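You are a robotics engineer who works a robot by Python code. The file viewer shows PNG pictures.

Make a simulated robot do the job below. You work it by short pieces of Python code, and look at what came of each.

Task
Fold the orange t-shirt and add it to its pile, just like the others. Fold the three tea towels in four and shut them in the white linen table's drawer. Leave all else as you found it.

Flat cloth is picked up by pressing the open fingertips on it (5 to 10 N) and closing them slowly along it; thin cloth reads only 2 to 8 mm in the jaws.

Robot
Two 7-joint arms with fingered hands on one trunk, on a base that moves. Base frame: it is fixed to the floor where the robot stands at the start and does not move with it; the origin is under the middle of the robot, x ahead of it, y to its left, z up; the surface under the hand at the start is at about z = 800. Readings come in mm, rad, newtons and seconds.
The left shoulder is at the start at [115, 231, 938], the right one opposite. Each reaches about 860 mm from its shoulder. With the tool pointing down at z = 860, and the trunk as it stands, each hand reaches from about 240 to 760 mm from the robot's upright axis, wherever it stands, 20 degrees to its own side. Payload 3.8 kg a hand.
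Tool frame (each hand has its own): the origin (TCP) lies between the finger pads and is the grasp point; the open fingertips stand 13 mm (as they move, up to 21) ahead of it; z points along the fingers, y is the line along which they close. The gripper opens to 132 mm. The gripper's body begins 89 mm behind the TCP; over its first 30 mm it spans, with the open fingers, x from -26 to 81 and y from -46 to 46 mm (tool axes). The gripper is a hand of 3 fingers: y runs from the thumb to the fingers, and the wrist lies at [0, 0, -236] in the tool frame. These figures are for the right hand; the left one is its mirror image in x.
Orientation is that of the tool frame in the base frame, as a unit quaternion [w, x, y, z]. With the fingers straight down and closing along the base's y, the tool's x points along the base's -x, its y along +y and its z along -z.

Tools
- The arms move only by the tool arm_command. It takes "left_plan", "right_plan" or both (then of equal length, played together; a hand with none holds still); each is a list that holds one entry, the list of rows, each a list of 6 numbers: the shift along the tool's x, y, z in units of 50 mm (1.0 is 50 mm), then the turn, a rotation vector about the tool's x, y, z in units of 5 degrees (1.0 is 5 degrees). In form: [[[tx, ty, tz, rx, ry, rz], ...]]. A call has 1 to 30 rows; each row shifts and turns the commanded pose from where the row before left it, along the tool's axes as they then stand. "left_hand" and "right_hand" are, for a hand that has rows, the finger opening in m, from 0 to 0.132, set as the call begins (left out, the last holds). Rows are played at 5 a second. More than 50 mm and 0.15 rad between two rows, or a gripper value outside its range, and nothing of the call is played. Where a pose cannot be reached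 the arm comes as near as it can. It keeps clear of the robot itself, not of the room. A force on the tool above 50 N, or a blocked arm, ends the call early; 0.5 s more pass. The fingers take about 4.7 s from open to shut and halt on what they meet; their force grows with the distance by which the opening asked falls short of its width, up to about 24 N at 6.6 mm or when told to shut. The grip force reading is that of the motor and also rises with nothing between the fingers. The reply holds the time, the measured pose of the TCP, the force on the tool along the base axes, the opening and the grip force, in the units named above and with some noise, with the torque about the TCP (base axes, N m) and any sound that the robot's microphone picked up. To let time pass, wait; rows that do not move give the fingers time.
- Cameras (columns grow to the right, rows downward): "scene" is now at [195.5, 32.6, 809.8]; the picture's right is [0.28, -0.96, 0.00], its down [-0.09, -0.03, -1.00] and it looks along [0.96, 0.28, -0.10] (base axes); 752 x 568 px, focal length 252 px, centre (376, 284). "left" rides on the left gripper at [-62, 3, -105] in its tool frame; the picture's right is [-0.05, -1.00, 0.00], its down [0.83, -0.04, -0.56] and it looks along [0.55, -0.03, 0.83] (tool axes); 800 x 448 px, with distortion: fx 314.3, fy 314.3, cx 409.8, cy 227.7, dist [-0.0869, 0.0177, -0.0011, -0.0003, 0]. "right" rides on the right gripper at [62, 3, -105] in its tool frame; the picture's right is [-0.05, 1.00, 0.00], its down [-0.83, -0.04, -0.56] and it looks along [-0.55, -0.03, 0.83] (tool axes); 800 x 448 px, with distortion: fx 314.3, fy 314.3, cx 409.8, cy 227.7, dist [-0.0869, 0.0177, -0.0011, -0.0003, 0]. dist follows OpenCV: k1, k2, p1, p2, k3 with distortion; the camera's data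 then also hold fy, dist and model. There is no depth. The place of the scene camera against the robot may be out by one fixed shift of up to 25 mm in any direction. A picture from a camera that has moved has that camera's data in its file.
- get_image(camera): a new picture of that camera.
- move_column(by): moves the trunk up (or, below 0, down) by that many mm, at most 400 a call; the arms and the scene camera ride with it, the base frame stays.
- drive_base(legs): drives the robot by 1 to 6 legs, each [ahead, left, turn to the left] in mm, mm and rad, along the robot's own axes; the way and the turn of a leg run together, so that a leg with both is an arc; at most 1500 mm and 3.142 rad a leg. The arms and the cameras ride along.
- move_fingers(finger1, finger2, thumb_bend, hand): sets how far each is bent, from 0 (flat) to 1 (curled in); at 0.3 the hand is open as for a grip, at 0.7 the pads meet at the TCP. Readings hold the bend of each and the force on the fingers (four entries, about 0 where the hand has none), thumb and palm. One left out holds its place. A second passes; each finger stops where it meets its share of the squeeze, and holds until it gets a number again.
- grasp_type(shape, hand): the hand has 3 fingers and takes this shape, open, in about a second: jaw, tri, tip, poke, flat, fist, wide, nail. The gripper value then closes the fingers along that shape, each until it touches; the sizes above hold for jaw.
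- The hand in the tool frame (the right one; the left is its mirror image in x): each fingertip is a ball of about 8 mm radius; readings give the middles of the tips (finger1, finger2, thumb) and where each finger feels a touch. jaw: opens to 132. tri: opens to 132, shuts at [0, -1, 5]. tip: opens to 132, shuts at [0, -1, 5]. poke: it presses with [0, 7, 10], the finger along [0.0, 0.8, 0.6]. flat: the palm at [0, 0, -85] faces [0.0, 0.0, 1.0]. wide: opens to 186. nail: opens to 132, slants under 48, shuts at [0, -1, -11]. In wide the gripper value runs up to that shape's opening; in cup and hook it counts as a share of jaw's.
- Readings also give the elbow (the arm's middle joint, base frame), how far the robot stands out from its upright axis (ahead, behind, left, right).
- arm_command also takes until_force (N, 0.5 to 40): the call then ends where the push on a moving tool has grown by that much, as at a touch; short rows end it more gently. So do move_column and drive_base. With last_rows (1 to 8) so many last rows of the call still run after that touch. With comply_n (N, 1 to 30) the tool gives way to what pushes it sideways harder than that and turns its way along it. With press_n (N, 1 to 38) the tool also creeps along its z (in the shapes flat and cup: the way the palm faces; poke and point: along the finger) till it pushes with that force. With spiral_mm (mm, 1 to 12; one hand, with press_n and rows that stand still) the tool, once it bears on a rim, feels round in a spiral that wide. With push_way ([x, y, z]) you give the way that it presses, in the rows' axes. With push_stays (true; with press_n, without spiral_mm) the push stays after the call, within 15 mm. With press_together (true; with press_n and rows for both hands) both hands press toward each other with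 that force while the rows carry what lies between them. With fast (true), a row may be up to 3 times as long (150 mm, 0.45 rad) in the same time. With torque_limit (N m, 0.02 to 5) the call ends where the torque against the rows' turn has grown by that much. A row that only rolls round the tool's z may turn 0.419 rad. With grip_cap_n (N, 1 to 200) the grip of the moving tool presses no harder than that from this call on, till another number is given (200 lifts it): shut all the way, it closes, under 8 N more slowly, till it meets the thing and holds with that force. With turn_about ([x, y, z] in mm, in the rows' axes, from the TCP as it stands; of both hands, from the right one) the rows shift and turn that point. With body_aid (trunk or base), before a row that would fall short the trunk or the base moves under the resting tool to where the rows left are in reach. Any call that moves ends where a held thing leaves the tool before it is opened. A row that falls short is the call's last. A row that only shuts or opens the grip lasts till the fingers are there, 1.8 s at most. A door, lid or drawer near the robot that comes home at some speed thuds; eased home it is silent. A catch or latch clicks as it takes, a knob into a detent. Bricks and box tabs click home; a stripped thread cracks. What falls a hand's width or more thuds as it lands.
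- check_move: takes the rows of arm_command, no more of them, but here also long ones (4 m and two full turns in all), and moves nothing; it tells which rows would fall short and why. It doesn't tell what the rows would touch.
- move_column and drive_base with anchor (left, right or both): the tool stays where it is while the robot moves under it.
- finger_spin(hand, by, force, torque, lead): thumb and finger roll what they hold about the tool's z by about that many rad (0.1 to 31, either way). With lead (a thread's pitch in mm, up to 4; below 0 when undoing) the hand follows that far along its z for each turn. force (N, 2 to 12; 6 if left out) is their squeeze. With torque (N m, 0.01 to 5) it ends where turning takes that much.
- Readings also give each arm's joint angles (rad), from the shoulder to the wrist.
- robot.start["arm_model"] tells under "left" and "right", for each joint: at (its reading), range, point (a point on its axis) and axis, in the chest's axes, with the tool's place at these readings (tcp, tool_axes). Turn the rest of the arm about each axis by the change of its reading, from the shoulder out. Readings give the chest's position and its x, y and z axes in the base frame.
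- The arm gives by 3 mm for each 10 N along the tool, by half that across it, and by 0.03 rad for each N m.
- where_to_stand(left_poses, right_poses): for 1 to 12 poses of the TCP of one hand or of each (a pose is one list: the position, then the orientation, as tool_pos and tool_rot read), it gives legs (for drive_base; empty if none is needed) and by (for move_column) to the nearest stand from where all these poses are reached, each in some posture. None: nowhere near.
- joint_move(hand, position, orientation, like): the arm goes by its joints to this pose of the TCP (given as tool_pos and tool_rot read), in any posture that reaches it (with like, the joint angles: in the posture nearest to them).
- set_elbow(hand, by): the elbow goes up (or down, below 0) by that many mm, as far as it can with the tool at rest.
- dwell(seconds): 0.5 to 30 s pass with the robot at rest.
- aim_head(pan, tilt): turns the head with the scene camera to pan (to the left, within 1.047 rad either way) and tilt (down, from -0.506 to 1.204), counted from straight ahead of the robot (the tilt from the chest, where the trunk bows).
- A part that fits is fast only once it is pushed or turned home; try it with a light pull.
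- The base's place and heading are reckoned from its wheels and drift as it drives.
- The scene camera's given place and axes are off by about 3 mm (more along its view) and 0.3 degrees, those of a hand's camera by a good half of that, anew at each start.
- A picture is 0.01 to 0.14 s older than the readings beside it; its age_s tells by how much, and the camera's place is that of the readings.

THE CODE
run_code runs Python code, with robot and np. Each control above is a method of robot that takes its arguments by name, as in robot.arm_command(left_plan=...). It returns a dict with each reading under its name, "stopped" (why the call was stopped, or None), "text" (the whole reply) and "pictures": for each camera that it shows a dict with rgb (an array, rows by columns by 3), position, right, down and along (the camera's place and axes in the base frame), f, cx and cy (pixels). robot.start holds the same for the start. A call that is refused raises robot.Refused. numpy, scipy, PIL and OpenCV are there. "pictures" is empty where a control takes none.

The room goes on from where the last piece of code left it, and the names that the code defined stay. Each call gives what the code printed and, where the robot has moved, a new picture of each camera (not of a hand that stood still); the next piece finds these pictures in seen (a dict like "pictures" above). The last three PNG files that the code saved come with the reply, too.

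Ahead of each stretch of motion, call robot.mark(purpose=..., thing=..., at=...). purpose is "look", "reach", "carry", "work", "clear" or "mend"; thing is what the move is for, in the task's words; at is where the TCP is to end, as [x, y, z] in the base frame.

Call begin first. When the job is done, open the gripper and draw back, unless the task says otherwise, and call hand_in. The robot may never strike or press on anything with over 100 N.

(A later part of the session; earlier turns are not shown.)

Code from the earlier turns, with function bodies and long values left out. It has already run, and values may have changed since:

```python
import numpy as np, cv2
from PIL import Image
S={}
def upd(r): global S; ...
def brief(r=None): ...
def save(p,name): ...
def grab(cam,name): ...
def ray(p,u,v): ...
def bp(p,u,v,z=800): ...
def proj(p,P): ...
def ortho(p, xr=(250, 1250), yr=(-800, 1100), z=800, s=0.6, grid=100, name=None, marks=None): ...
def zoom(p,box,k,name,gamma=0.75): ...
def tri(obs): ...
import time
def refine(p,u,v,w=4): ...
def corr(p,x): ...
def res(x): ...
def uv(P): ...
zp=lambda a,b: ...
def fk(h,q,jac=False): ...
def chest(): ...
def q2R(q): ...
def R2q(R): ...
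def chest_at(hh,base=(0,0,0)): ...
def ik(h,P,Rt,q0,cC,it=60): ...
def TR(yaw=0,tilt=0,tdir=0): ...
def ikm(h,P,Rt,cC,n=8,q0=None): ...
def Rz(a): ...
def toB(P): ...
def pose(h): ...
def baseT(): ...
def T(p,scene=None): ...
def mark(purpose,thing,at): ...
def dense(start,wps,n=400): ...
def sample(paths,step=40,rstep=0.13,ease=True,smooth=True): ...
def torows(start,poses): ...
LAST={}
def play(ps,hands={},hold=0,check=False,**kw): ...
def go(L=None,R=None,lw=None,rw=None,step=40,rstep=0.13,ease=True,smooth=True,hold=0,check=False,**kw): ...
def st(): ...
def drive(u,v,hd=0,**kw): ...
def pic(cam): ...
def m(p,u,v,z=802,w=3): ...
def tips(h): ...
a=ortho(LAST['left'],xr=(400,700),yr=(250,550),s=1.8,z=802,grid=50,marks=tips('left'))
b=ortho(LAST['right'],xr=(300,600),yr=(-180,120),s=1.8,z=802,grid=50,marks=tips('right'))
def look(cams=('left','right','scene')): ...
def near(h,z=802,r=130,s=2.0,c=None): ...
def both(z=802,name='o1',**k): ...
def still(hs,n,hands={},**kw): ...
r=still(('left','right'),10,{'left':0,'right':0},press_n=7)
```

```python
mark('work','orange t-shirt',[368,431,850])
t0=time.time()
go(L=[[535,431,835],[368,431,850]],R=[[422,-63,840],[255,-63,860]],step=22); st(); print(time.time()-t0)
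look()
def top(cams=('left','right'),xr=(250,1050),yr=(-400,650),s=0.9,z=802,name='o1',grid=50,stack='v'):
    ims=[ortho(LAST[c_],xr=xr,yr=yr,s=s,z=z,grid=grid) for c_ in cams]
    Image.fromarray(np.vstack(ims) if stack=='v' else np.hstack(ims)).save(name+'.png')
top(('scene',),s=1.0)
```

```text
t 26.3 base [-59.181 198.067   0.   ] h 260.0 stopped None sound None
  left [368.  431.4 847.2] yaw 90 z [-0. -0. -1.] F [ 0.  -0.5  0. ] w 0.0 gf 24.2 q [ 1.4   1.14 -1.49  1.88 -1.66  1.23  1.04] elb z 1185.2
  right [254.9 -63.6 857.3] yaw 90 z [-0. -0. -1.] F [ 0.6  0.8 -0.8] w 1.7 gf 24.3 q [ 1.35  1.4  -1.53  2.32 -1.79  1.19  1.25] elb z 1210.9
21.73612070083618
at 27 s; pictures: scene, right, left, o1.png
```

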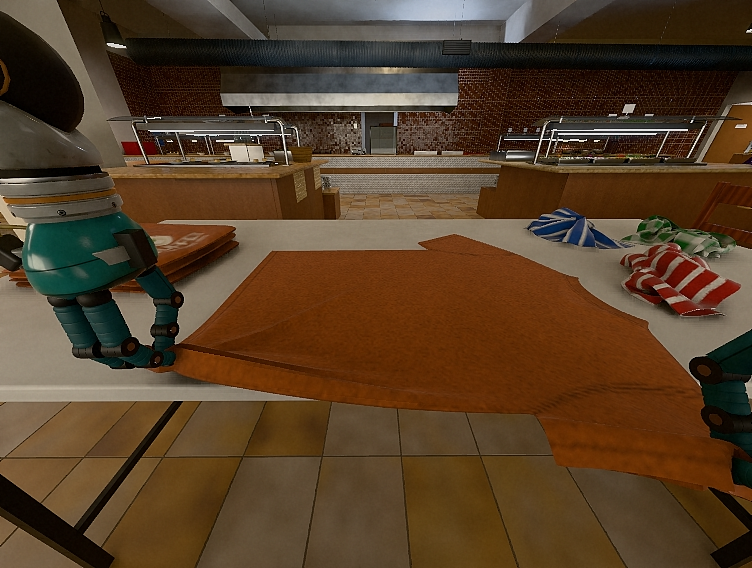

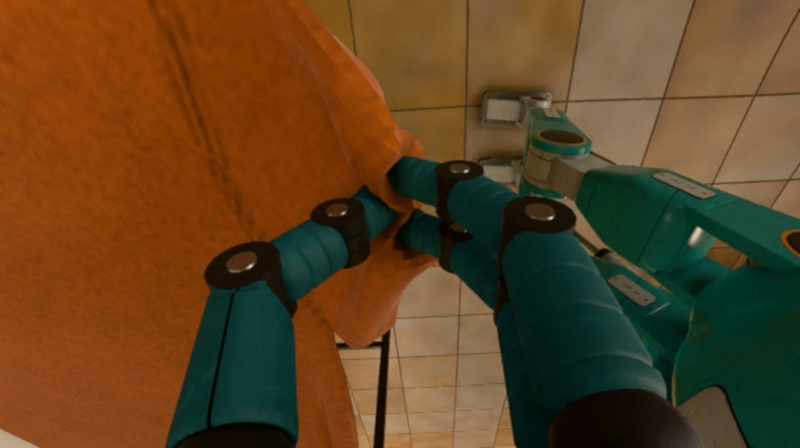

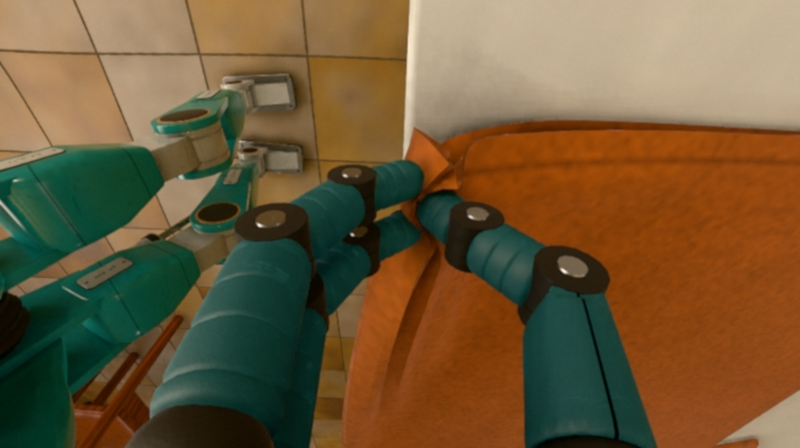

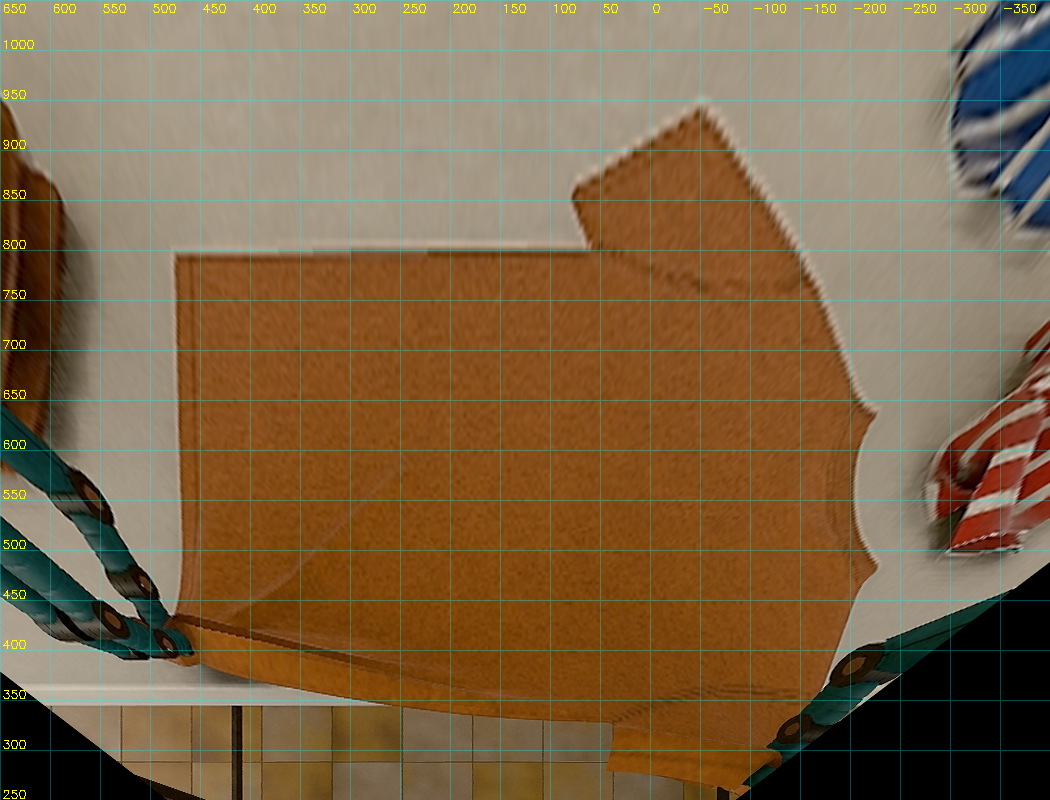

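```python
Lw=[[378,433,858],[398,434,868],[422,434,864],[438,434,848],[445,434,834]]
Rw=[([300,-63,915],TR(90)),([385,-63,950],TR(90)),([480,-63,932],TR(90,3)),([545,-63,872],TR(90,8)),([562,-63,836],TR(90,8))]
r=go(L=Lw,R=Rw,step=28,check=True)
if 'every row' in r['text']:
    mark('work','orange t-shirt',[562,-63,836])
    go(L=Lw,R=Rw,step=28); st(); look(); top(('scene',),s=1.0)
```

```text
15 rows; every row is in reach
left fingertips at the last pose, as now bent (base frame): [[378.0, 501.0, 829.0], [382.0, 477.0, 828.0], [394.0, 491.0, 830.0]]
right fingertips at the last pose, as now bent (base frame): [[568.0, 1.0, 832.0], [564.0, 25.0, 833.0], [580.0, 15.0, 835.0]]
t 30.5 base [-59.181 198.067   0.   ] h 260.0 stopped None sound None
  left [445.  433.3 834.2] yaw 90 z [-0.01  0.   -1.  ] F [ 0.  -0.4  0.1] w 0.0 gf 24.3 q [ 1.42  0.98 -1.49  1.5  -1.58  1.24  0.82] elb z 1170.0
  right [561.6 -62.9 836.7] yaw 90 z [ 0.14 -0.   -0.99] F [ 0.   0.8 -0.3] w 1.7 gf 23.8 q [ 1.43  0.78 -1.44  0.99 -1.59  1.18  0.52] elb z 1149.9
at 30 s; pictures: scene, right, left, o1.png
```

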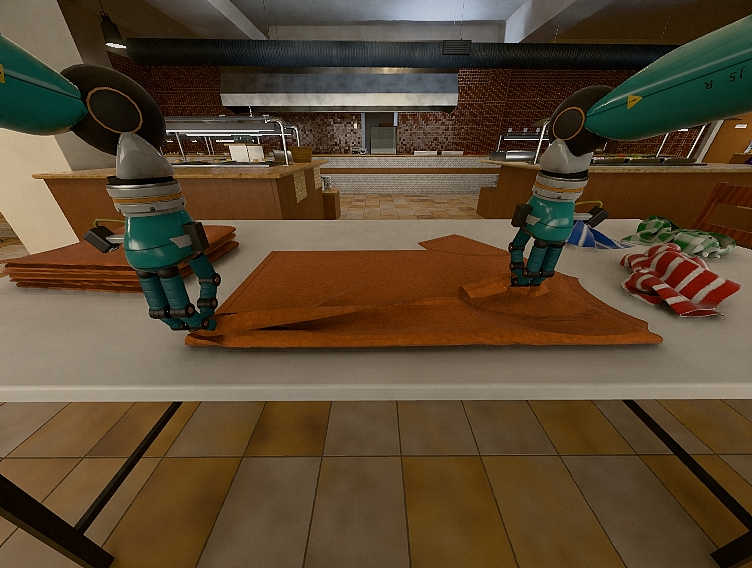

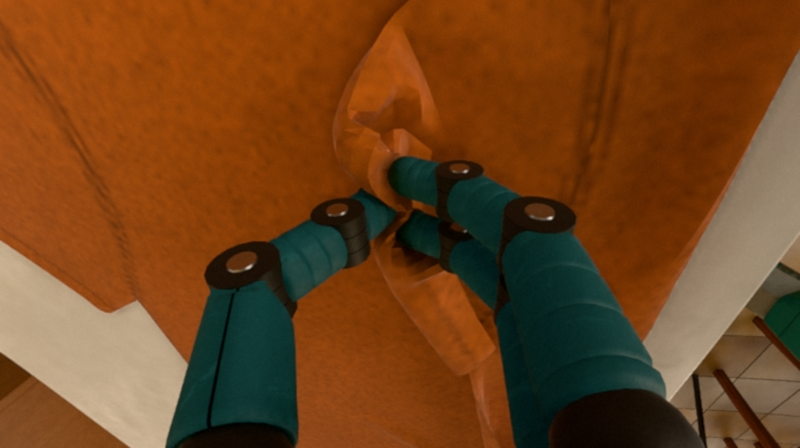

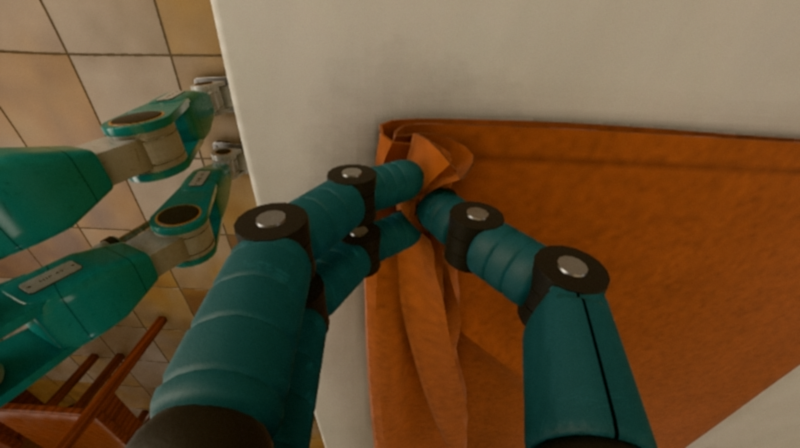

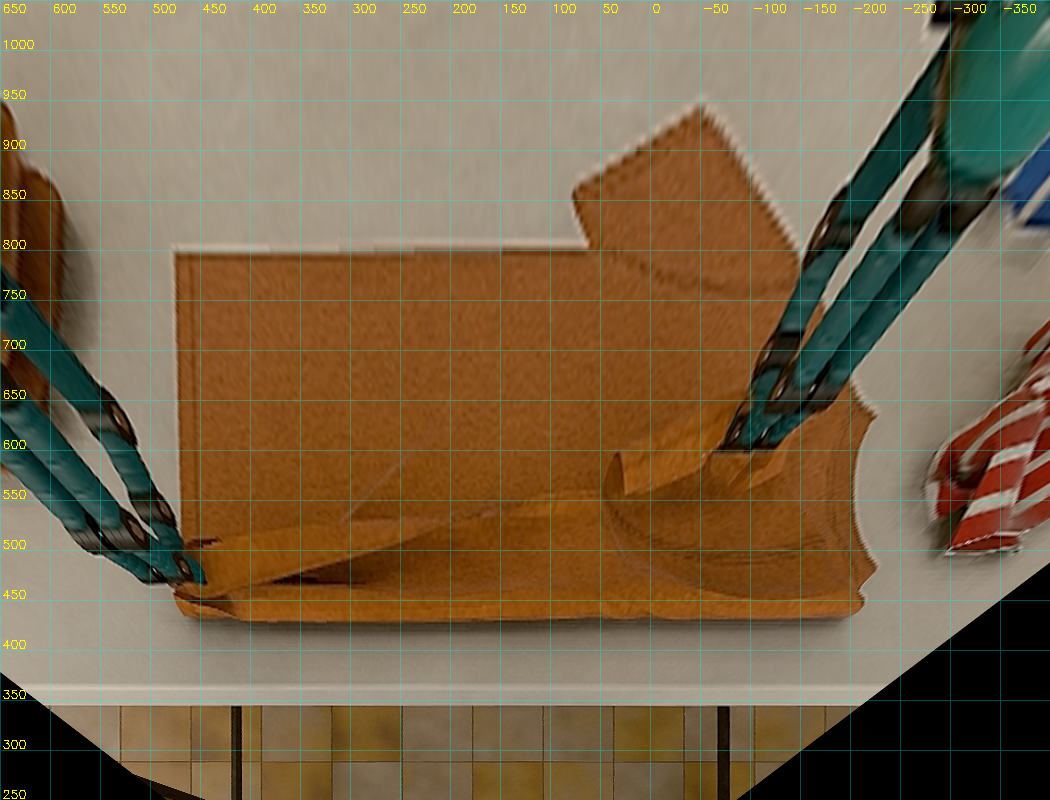

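```python
mark('clear','orange t-shirt',[575,-63,850])
go(L=[[447,433,836],[458,433,846]],R=[[564,-63,838],[575,-63,848]],lw=48,rw=48,step=3); st()
```

```text
t 32.5 base [-59.181 198.067   0.   ] h 260.0 stopped None sound None
  left [458.3 433.5 845.9] yaw 90 z [-0.01  0.   -1.  ] F [-0.1 -0.1 -0.2] w 49.3 gf 0.0 q [ 1.44  0.96 -1.48  1.45 -1.56  1.26  0.78] elb z 1173.0
  right [575.  -62.7 847.8] yaw 90 z [ 0.14 -0.   -0.99] F [-0.3  0.1  0. ] w 49.3 gf 0.2 q [ 1.45  0.75 -1.42  0.9  -1.57  1.2   0.46] elb z 1153.1
at 33 s; pictures: scene, right, left
```

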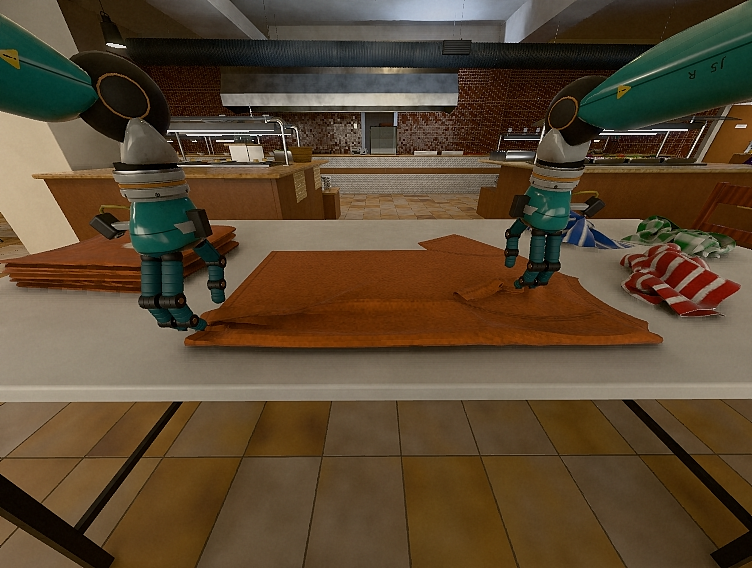

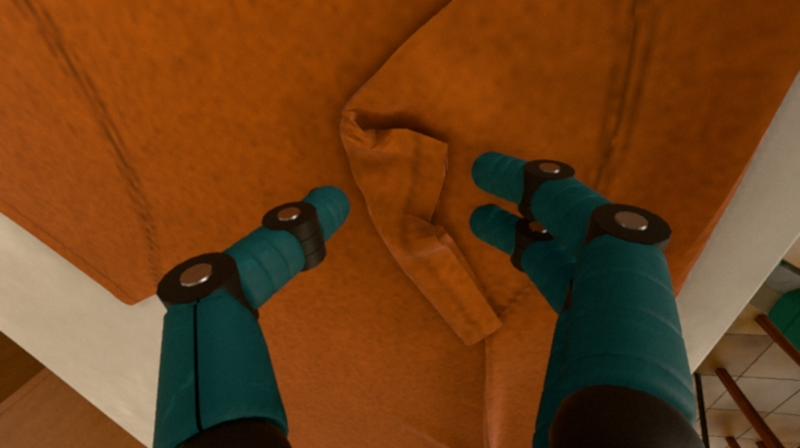

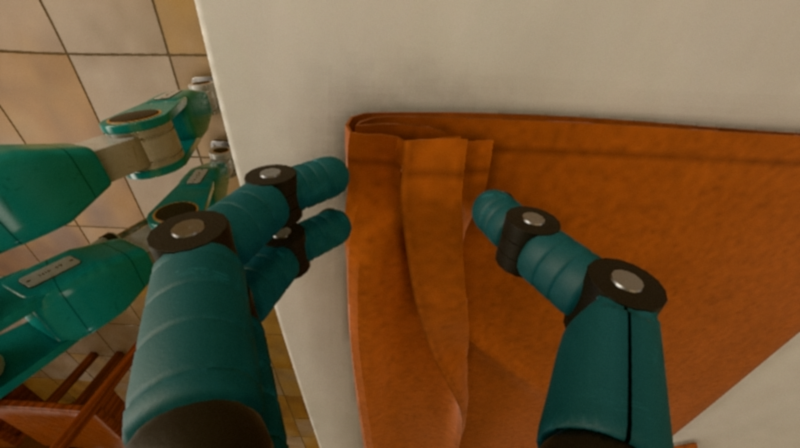

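```python
look(); both(z=812)
```

```text
at 33 s; pictures: o1.png
```

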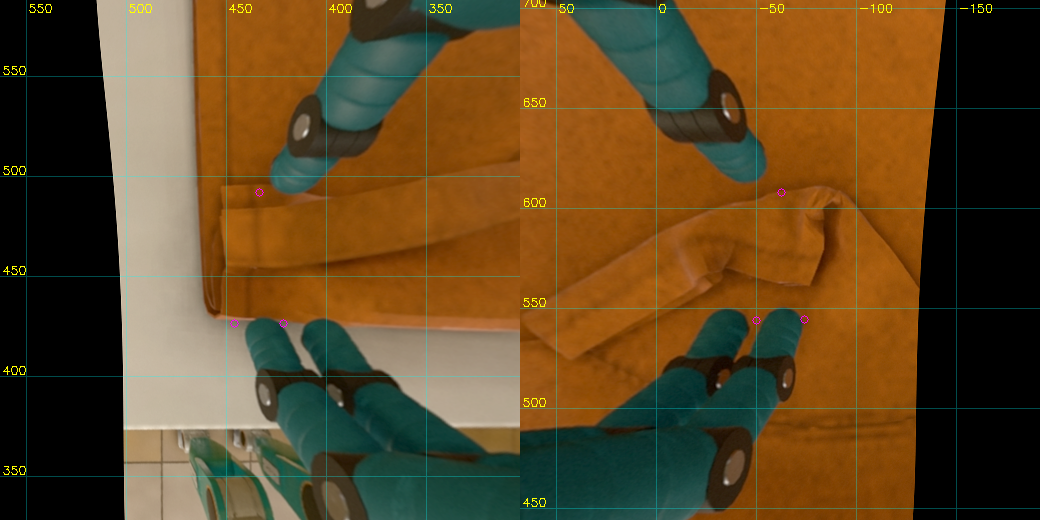

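```python
mark('work','orange t-shirt',[570,432,824])
go(L=[([484,432,842],TR(90,8))],R=[([588,-56,842],TR(90,8))],step=20)
r=drive(220,198,0,anchor='both'); st(); print(r['text'][:300])
look(); both(z=812)
```

```text
t 38.9 base [1.74721e+02 1.94151e+02 6.00000e-03] h 260.0 stopped None sound None
  left [484.3 431.1 842.3] yaw 90 z [ 0.14 -0.   -0.99] F [ 0.1 -0.1 -0.2] w 49.3 gf 0.1 q [ 1.29  1.33 -1.56  2.43 -2.09  1.2   1.49] elb z 1190.0
  right [588.3 -57.3 841.8] yaw 90 z [ 0.14  0.   -0.99] F [ 0.2  0.8 -0.7] w 49.3 gf 0.1 q [ 1.37  1.26 -1.54  2.06 -1.87  1.11  1.17] elb z 1195.9
time_s: 38.9
left_tool_pos: [421.9, 492.4, 842.3]
left_tool_rot: [-0.054, 0.751, -0.656, 0.048]
left_ft_force: [0.1, -0.1, -0.2]
left_wrist_torque: [0.02, 0.01, 0.0]
left_gripper_width: 49.3
left_finger_force: 0.1
left_shape: jaw
left_bend: [0.56, 0.55, 0.55]
left_finger forces: [0.1, 0.1, 0.1, 0.0,
at 39 s; pictures: scene, right, left, o1.png
```

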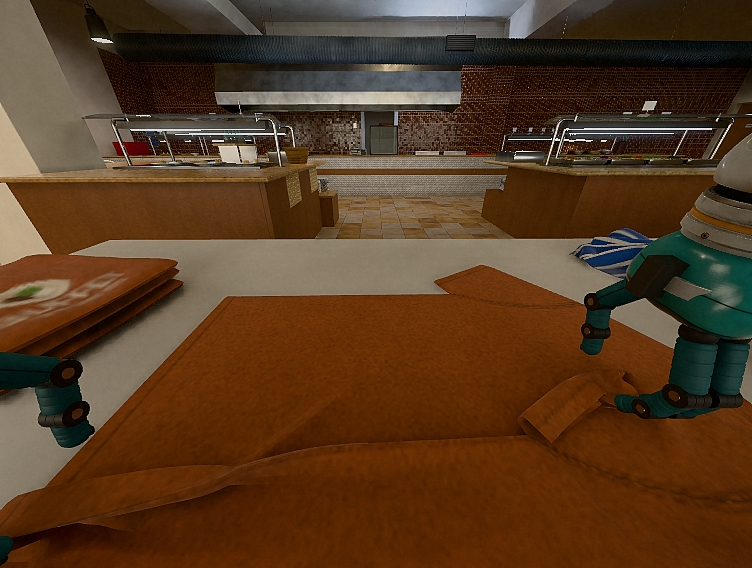

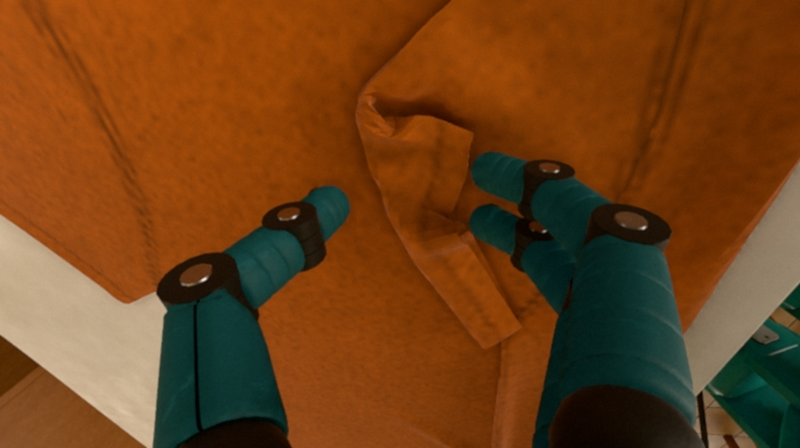

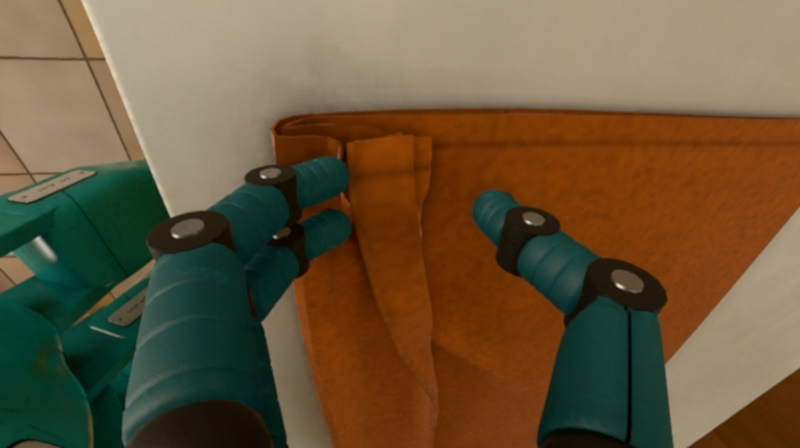

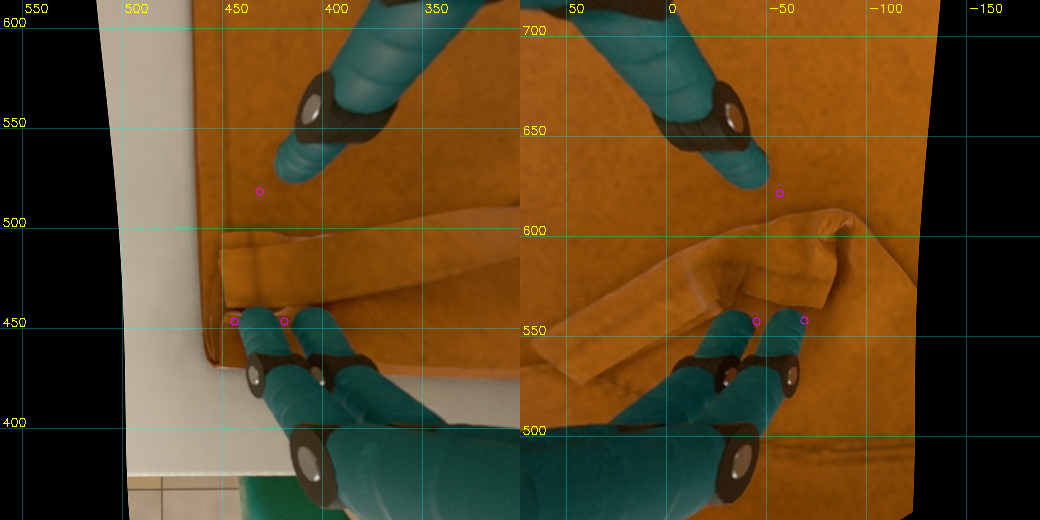

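```python
print(r['text'][-900:]); print(S['stands out'])
zoom(LAST['left'],(0,100,400,448),2.5,'z1');
```

```text
ft_joint angles: [1.292, 1.33, -1.56, 2.426, -2.086, 1.196, 1.494]
left_elbow: [290.0, 746.2, 1190.0]
right_tool_pos: [590.7, 22.4, 841.8]
right_tool_rot: [-0.055, 0.753, -0.654, 0.046]
right_ft_force: [0.1, 0.8, -0.7]
right_wrist_torque: [-0.13, 0.01, -0.04]
right_gripper_width: 49.3
right_finger_force: 0.1
right_shape: jaw
right_bend: [0.56, 0.55, 0.55]
right_finger forces: [0.1, 0.0, 0.0, 0.1, 0.0, 0.0]
right_fingertips: [[11.7, 31.8, 5.5], [-12.1, 32.2, 4.7], [-0.2, -32.4, 4.3]]
right_joint angles: [1.367, 1.264, -1.543, 2.058, -1.871, 1.108, 1.171]
right_elbow: [445.0, -232.9, 1195.9]
trunk travel left (down, up): [-478.0, 4.0]
robot x, y, heading: [147.0, 215.9, 0.141]
stands out: [480.0, 280.0, 570.0, 560.0]
chest position: [132.3, 216.4, 1180.8]
chest axes: [[0.9812, 0.134, -0.1386], [-0.1353, 0.9908, 0.0], [0.1373, 0.0187, 0.9903]]
head pan, tilt: [0.002, 0.497]
cut short: leg 1
[480.0, 280.0, 570.0, 560.0]
at 39 s; pictures: z1.png
```

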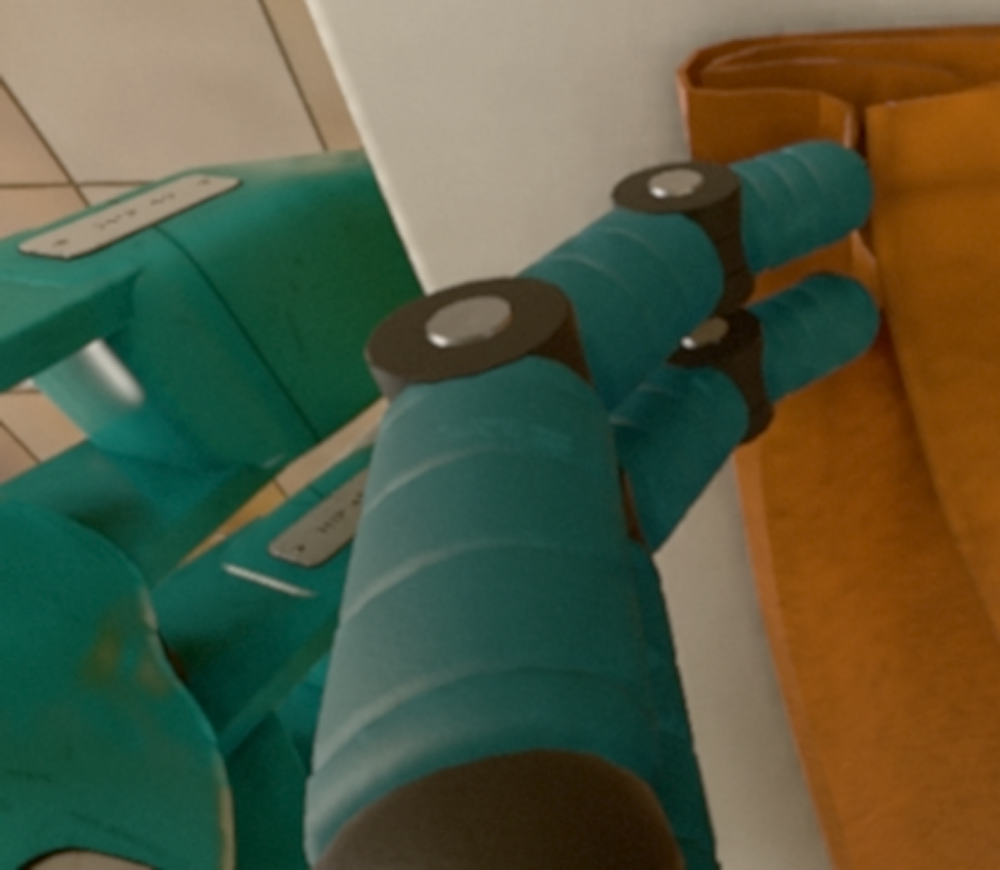

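```python
def extra():
    std=set(robot.start.keys())|{'left_mean force','right_mean force'}
    for l in LAST['r']['text'].split('\n'):
        if l.split(':')[0] not in std and 'joints allow' not in l: print('   >>',l)
mark('work','orange t-shirt',[570,432,824])
go(L=[[489,431,826],[500,431,823],[568,431,822]],R=[[593,-57,825],[604,-56,822],[682,-50,821]],step=[10,10,14]); st(); extra()
look(); both(z=808)
```

```text
t 41.3 base [1.74919e+02 1.94124e+02 6.00000e-03] h 260.0 stopped None sound None
  left [568.3 430.7 822.1] yaw 90 z [ 0.14 -0.   -0.99] F [-0.5  0.2  1. ] w 49.0 gf 0.1 q [ 1.32  1.21 -1.55  2.11 -1.96  1.13  1.29] elb z 1178.9
  right [681.8 -49.4 822.4] yaw 90 z [ 0.14  0.01 -0.99] F [-1.4  0.2  2.9] w 48.4 gf 0.0 q [ 1.37  1.06 -1.5   1.64 -1.75  1.1   0.93] elb z 1168.0
at 42 s; pictures: scene, right, left, o1.png
```

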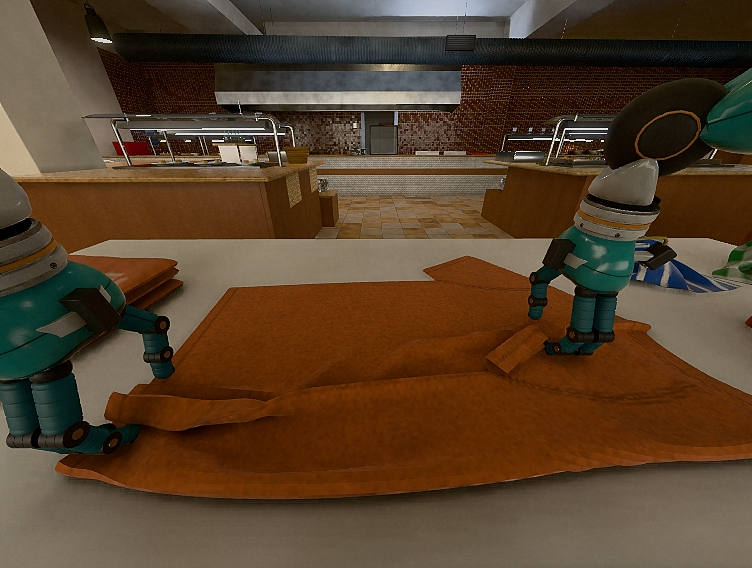

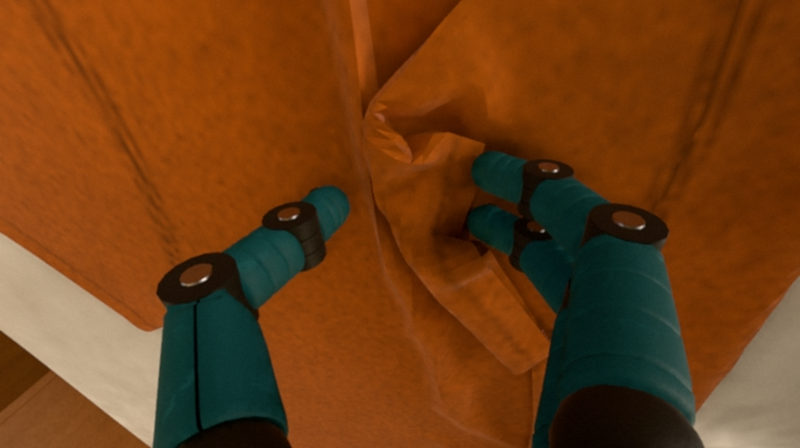

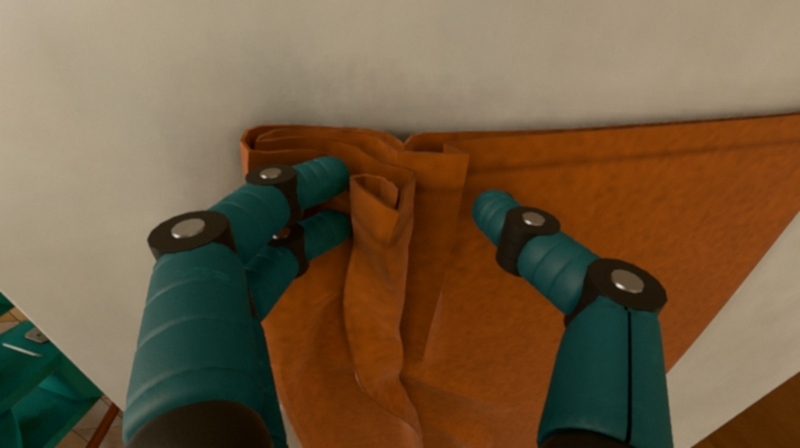

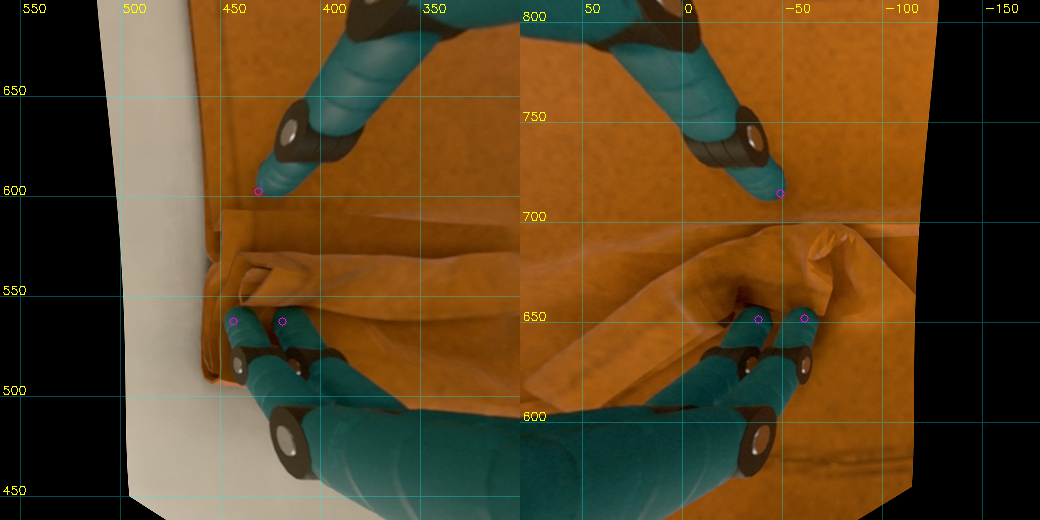

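```python
top(('scene',),xr=(380,1050),s=1.1)
```

```text
at 42 s; pictures: o1.png
```

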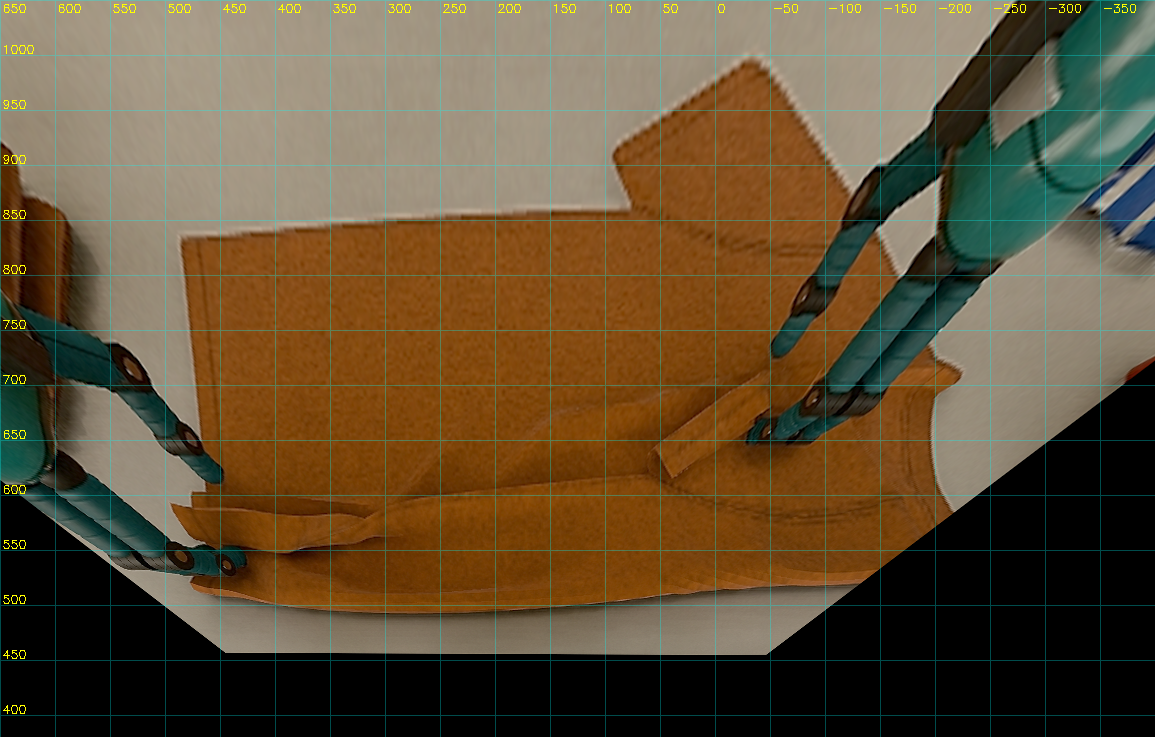

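```python
mark('mend','orange t-shirt',[472,431,821])
go(L=[[564,431,821],[472,432,821]],R=[[678,-50,822],[586,-57,822]],step=14); st(); extra()
look(); both(z=808); top(('scene',),xr=(380,1050),s=1.1,name='o2')
```

```text
t 44.1 base [1.74919e+02 1.94124e+02 6.00000e-03] h 260.0 stopped None sound None
  left [472.2 432.2 821.5] yaw 90 z [ 0.14 -0.   -0.99] F [ 1.2 -0.1  3.5] w 48.7 gf 0.0 q [ 1.23  1.31 -1.59  2.43 -2.18  1.19  1.53] elb z 1176.0
  right [588.  -56.9 822.3] yaw 90 z [ 0.14  0.01 -0.99] F [2.3 0.9 5. ] w 48.4 gf 0.1 q [ 1.32  1.24 -1.55  2.04 -1.92  1.09  1.18] elb z 1183.1
at 44 s; pictures: scene, right, left, o1.png, o2.png
```

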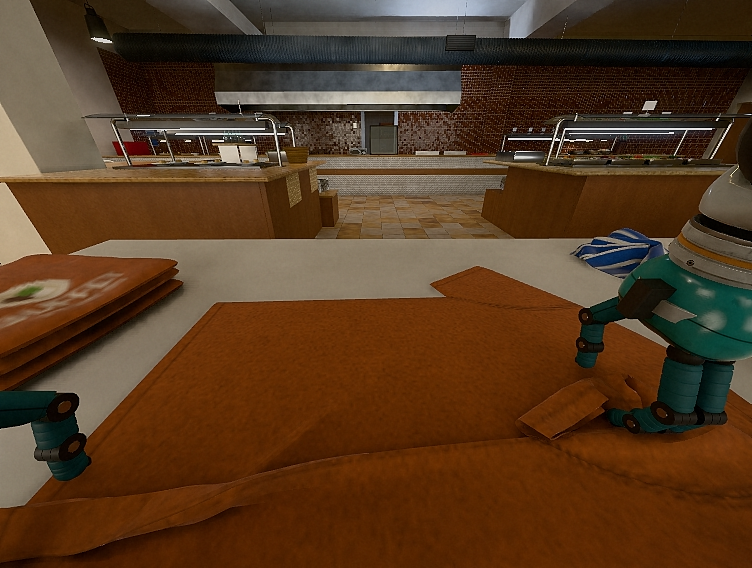

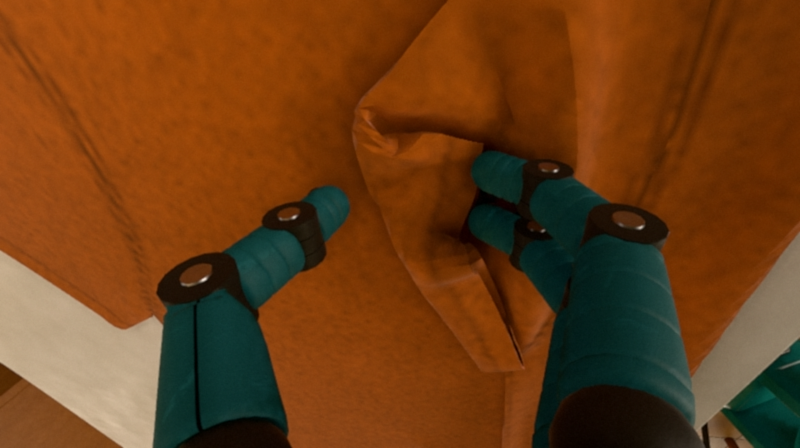

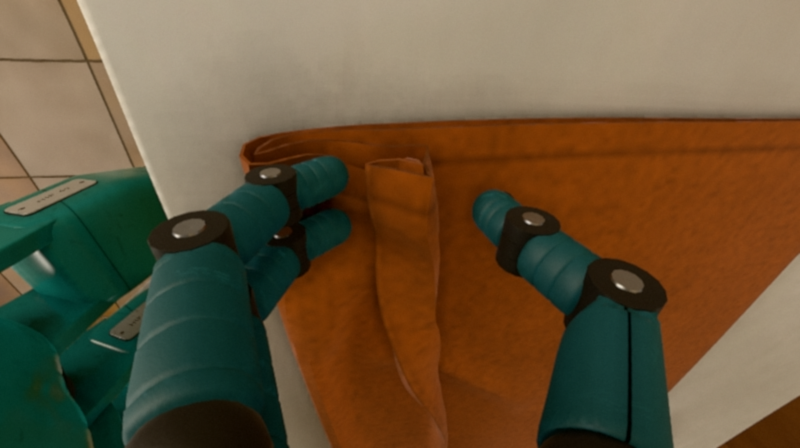

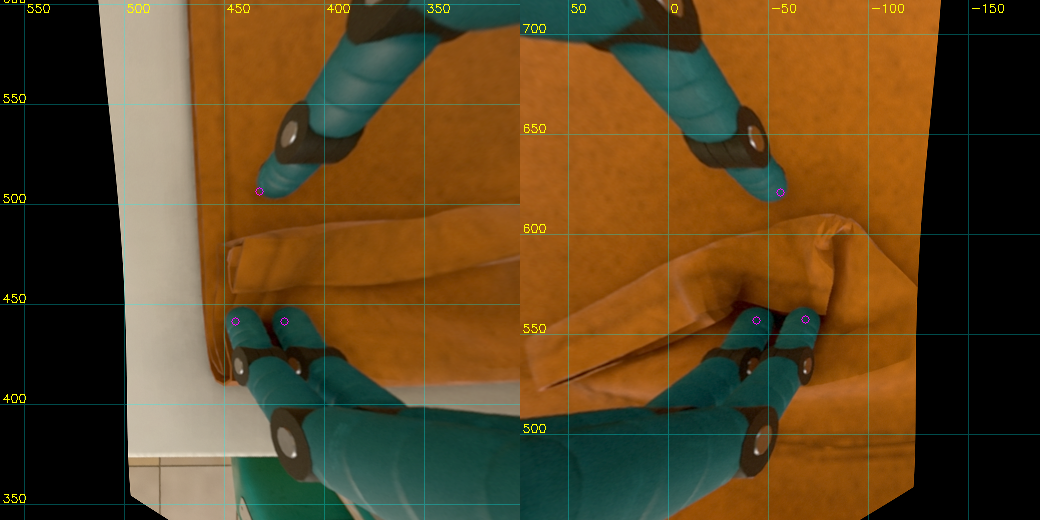

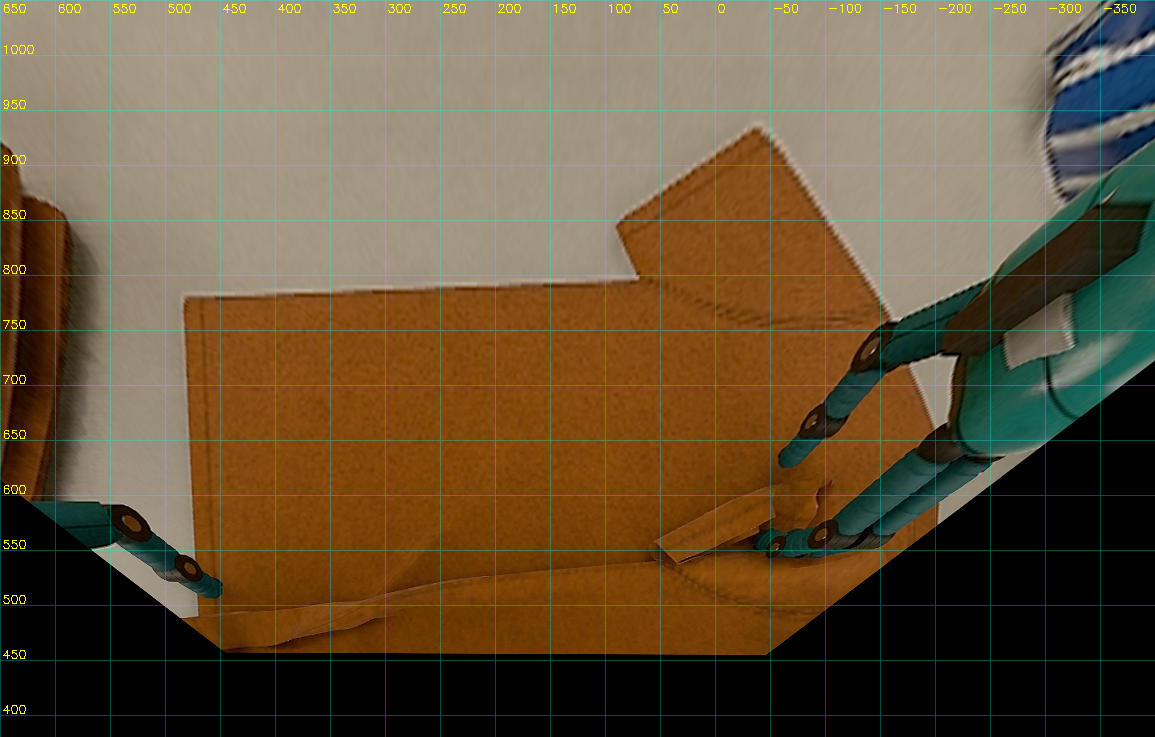

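```python
mark('reach','orange t-shirt',[761,452,870])
go(L=[([474,432,845],TR(90,8)),([540,440,930],TR(90,4)),([660,452,960],TR(92))],R=[([590,-57,845],TR(90,8)),([660,-50,930],TR(100,4)),([760,-30,960],TR(115))],lw=28,rw=28,step=[20,40,40])
drive(235,198,0); extra()
upd(robot.move_column(by=-80)); st()
look(); top(('left','right'),xr=(350,1000),yr=(-300,600),s=0.9)
```

```text
t 50.3 base [ 2.34608e+02  2.01154e+02 -5.00000e-03] h 180.0 stopped None sound None
  left [721.1 452.7 881.4] yaw 92 z [ 0.01 -0.   -1.  ] F [-0.  -0.3 -0.4] w 28.4 gf 0.3 q [ 1.49  1.29 -0.9   1.92 -1.58  1.66  1.  ] elb z 1089.0
  right [817.8 -31.  879. ] yaw 115 z [-0.  0. -1.] F [-0.4  0.4 -0.2] w 27.8 gf 0.1 q [ 1.72  1.06 -1.12  1.44 -1.59  1.62  0.33] elb z 1100.0
at 50 s; pictures: scene, right, left, o1.png
```

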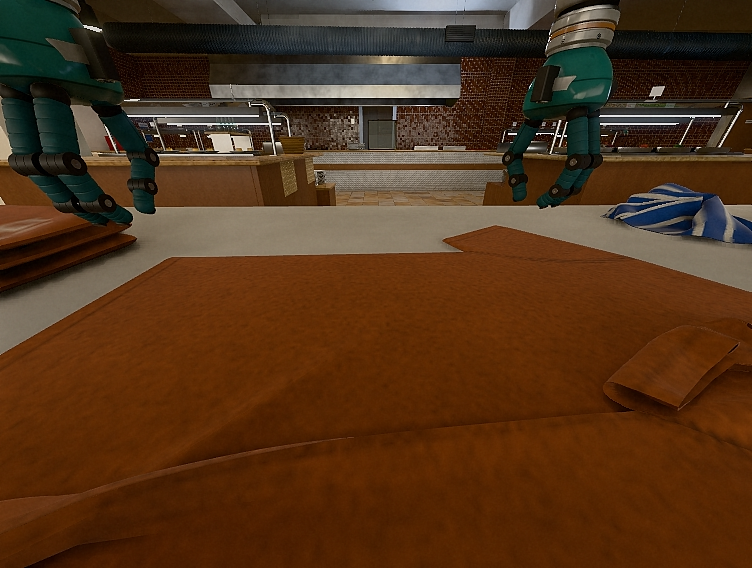

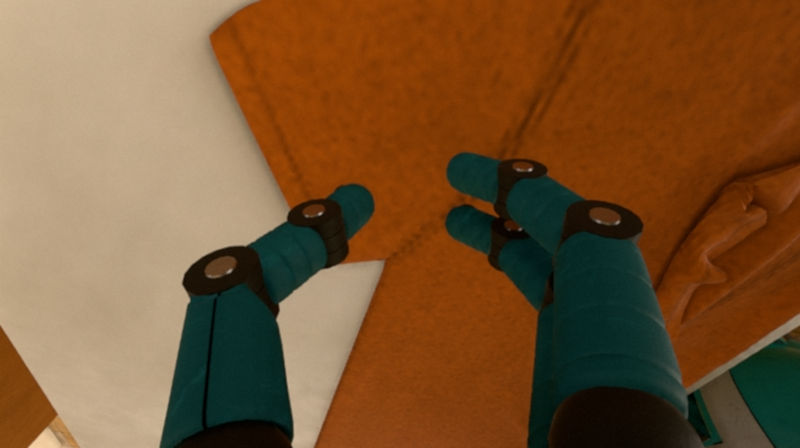

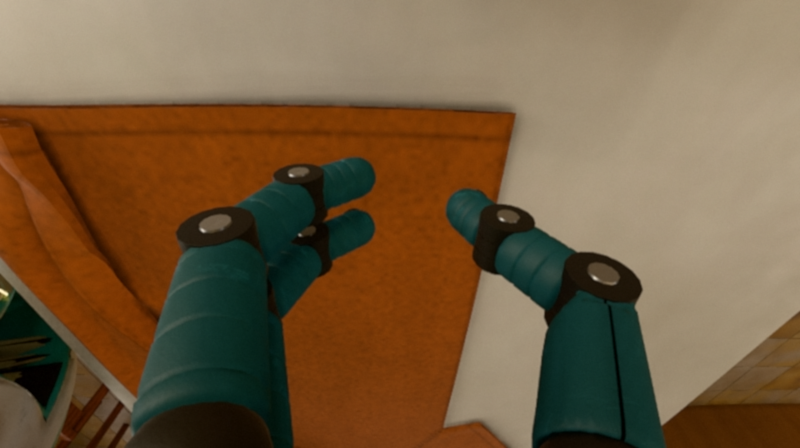

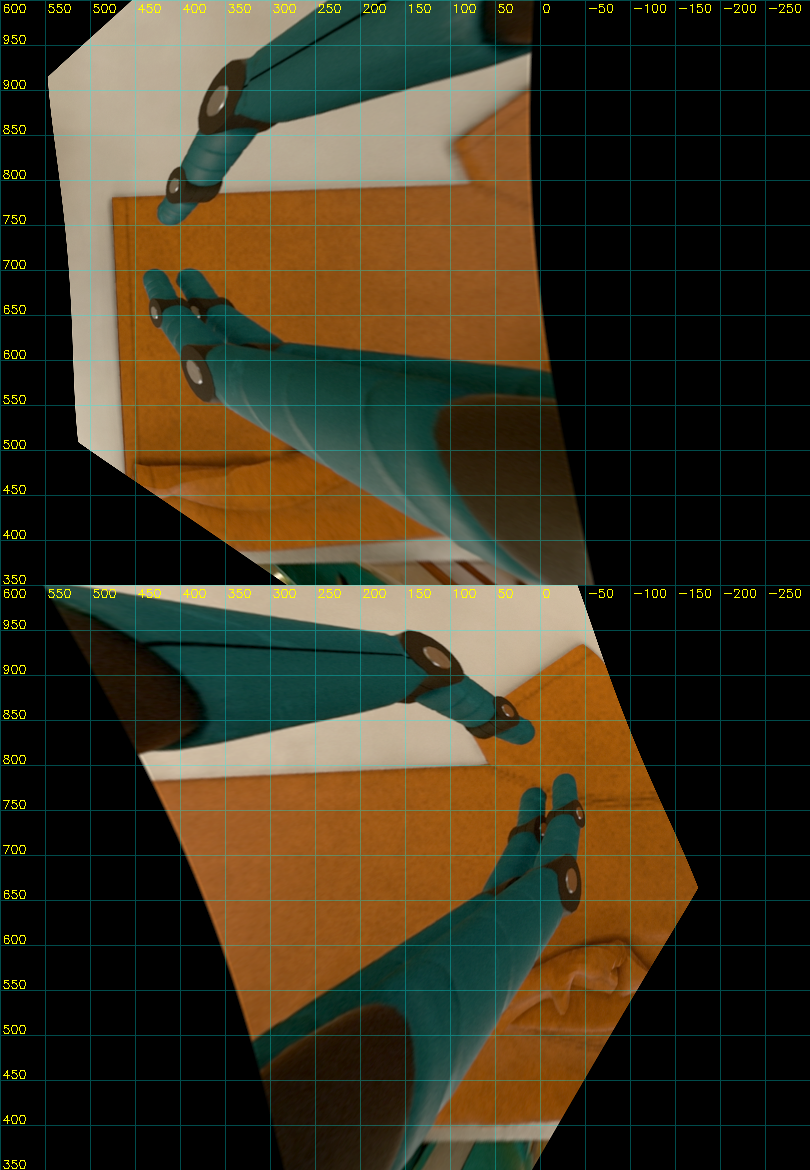

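```python
print(m(LAST['left'],515,113),m(LAST['right'],211,35),m(LAST['right'],288,200,w=0))
Lw=[([752,455,850],TR(92)),([763,456,821],TR(92))]; Rw=[([885,-33,850],TR(121)),([902,-33,821],TR(122))]
r=go(L=Lw,R=Rw,step=[30,15],check=True)
def pinch(hs,n=5,f=7,w=0):
    still(hs,3,press_n=f); st()
    still(hs,n,{h:w for h in hs},press_n=f); st(); extra()
if 'every row' in r['text']:
    go(L=Lw,R=Rw,step=[30,15]); st(); look(); both()
```

```text
[781. 475.] [935. -48.] [878.  34.]
6 rows; every row is in reach
left fingertips at the last pose, as now bent (base frame): [[671.0, 562.0, 814.0], [675.0, 539.0, 814.0], [717.0, 558.0, 815.0]]
right fingertips at the last pose, as now bent (base frame): [[888.0, 66.0, 815.0], [873.0, 84.0, 815.0], [915.0, 104.0, 816.0]]
t 51.9 base [ 2.34707e+02  2.01141e+02 -5.00000e-03] h 180.0 stopped None sound None
  left [763.7 455.7 819.7] yaw 92 z [-0.  0. -1.] F [-0.1 -0.2  0. ] w 28.4 gf 0.0 q [ 1.44  1.17 -0.97  1.71 -1.7   1.58  0.89] elb z 1056.8
  right [901.7 -33.  819.2] yaw 122 z [-0. -0. -1.] F [0.3 0.1 0. ] w 27.8 gf 0.1 q [ 1.75  0.77 -1.18  0.84 -1.67  1.53 -0.12] elb z 1071.8
at 52 s; pictures: scene, right, left, o1.png
```

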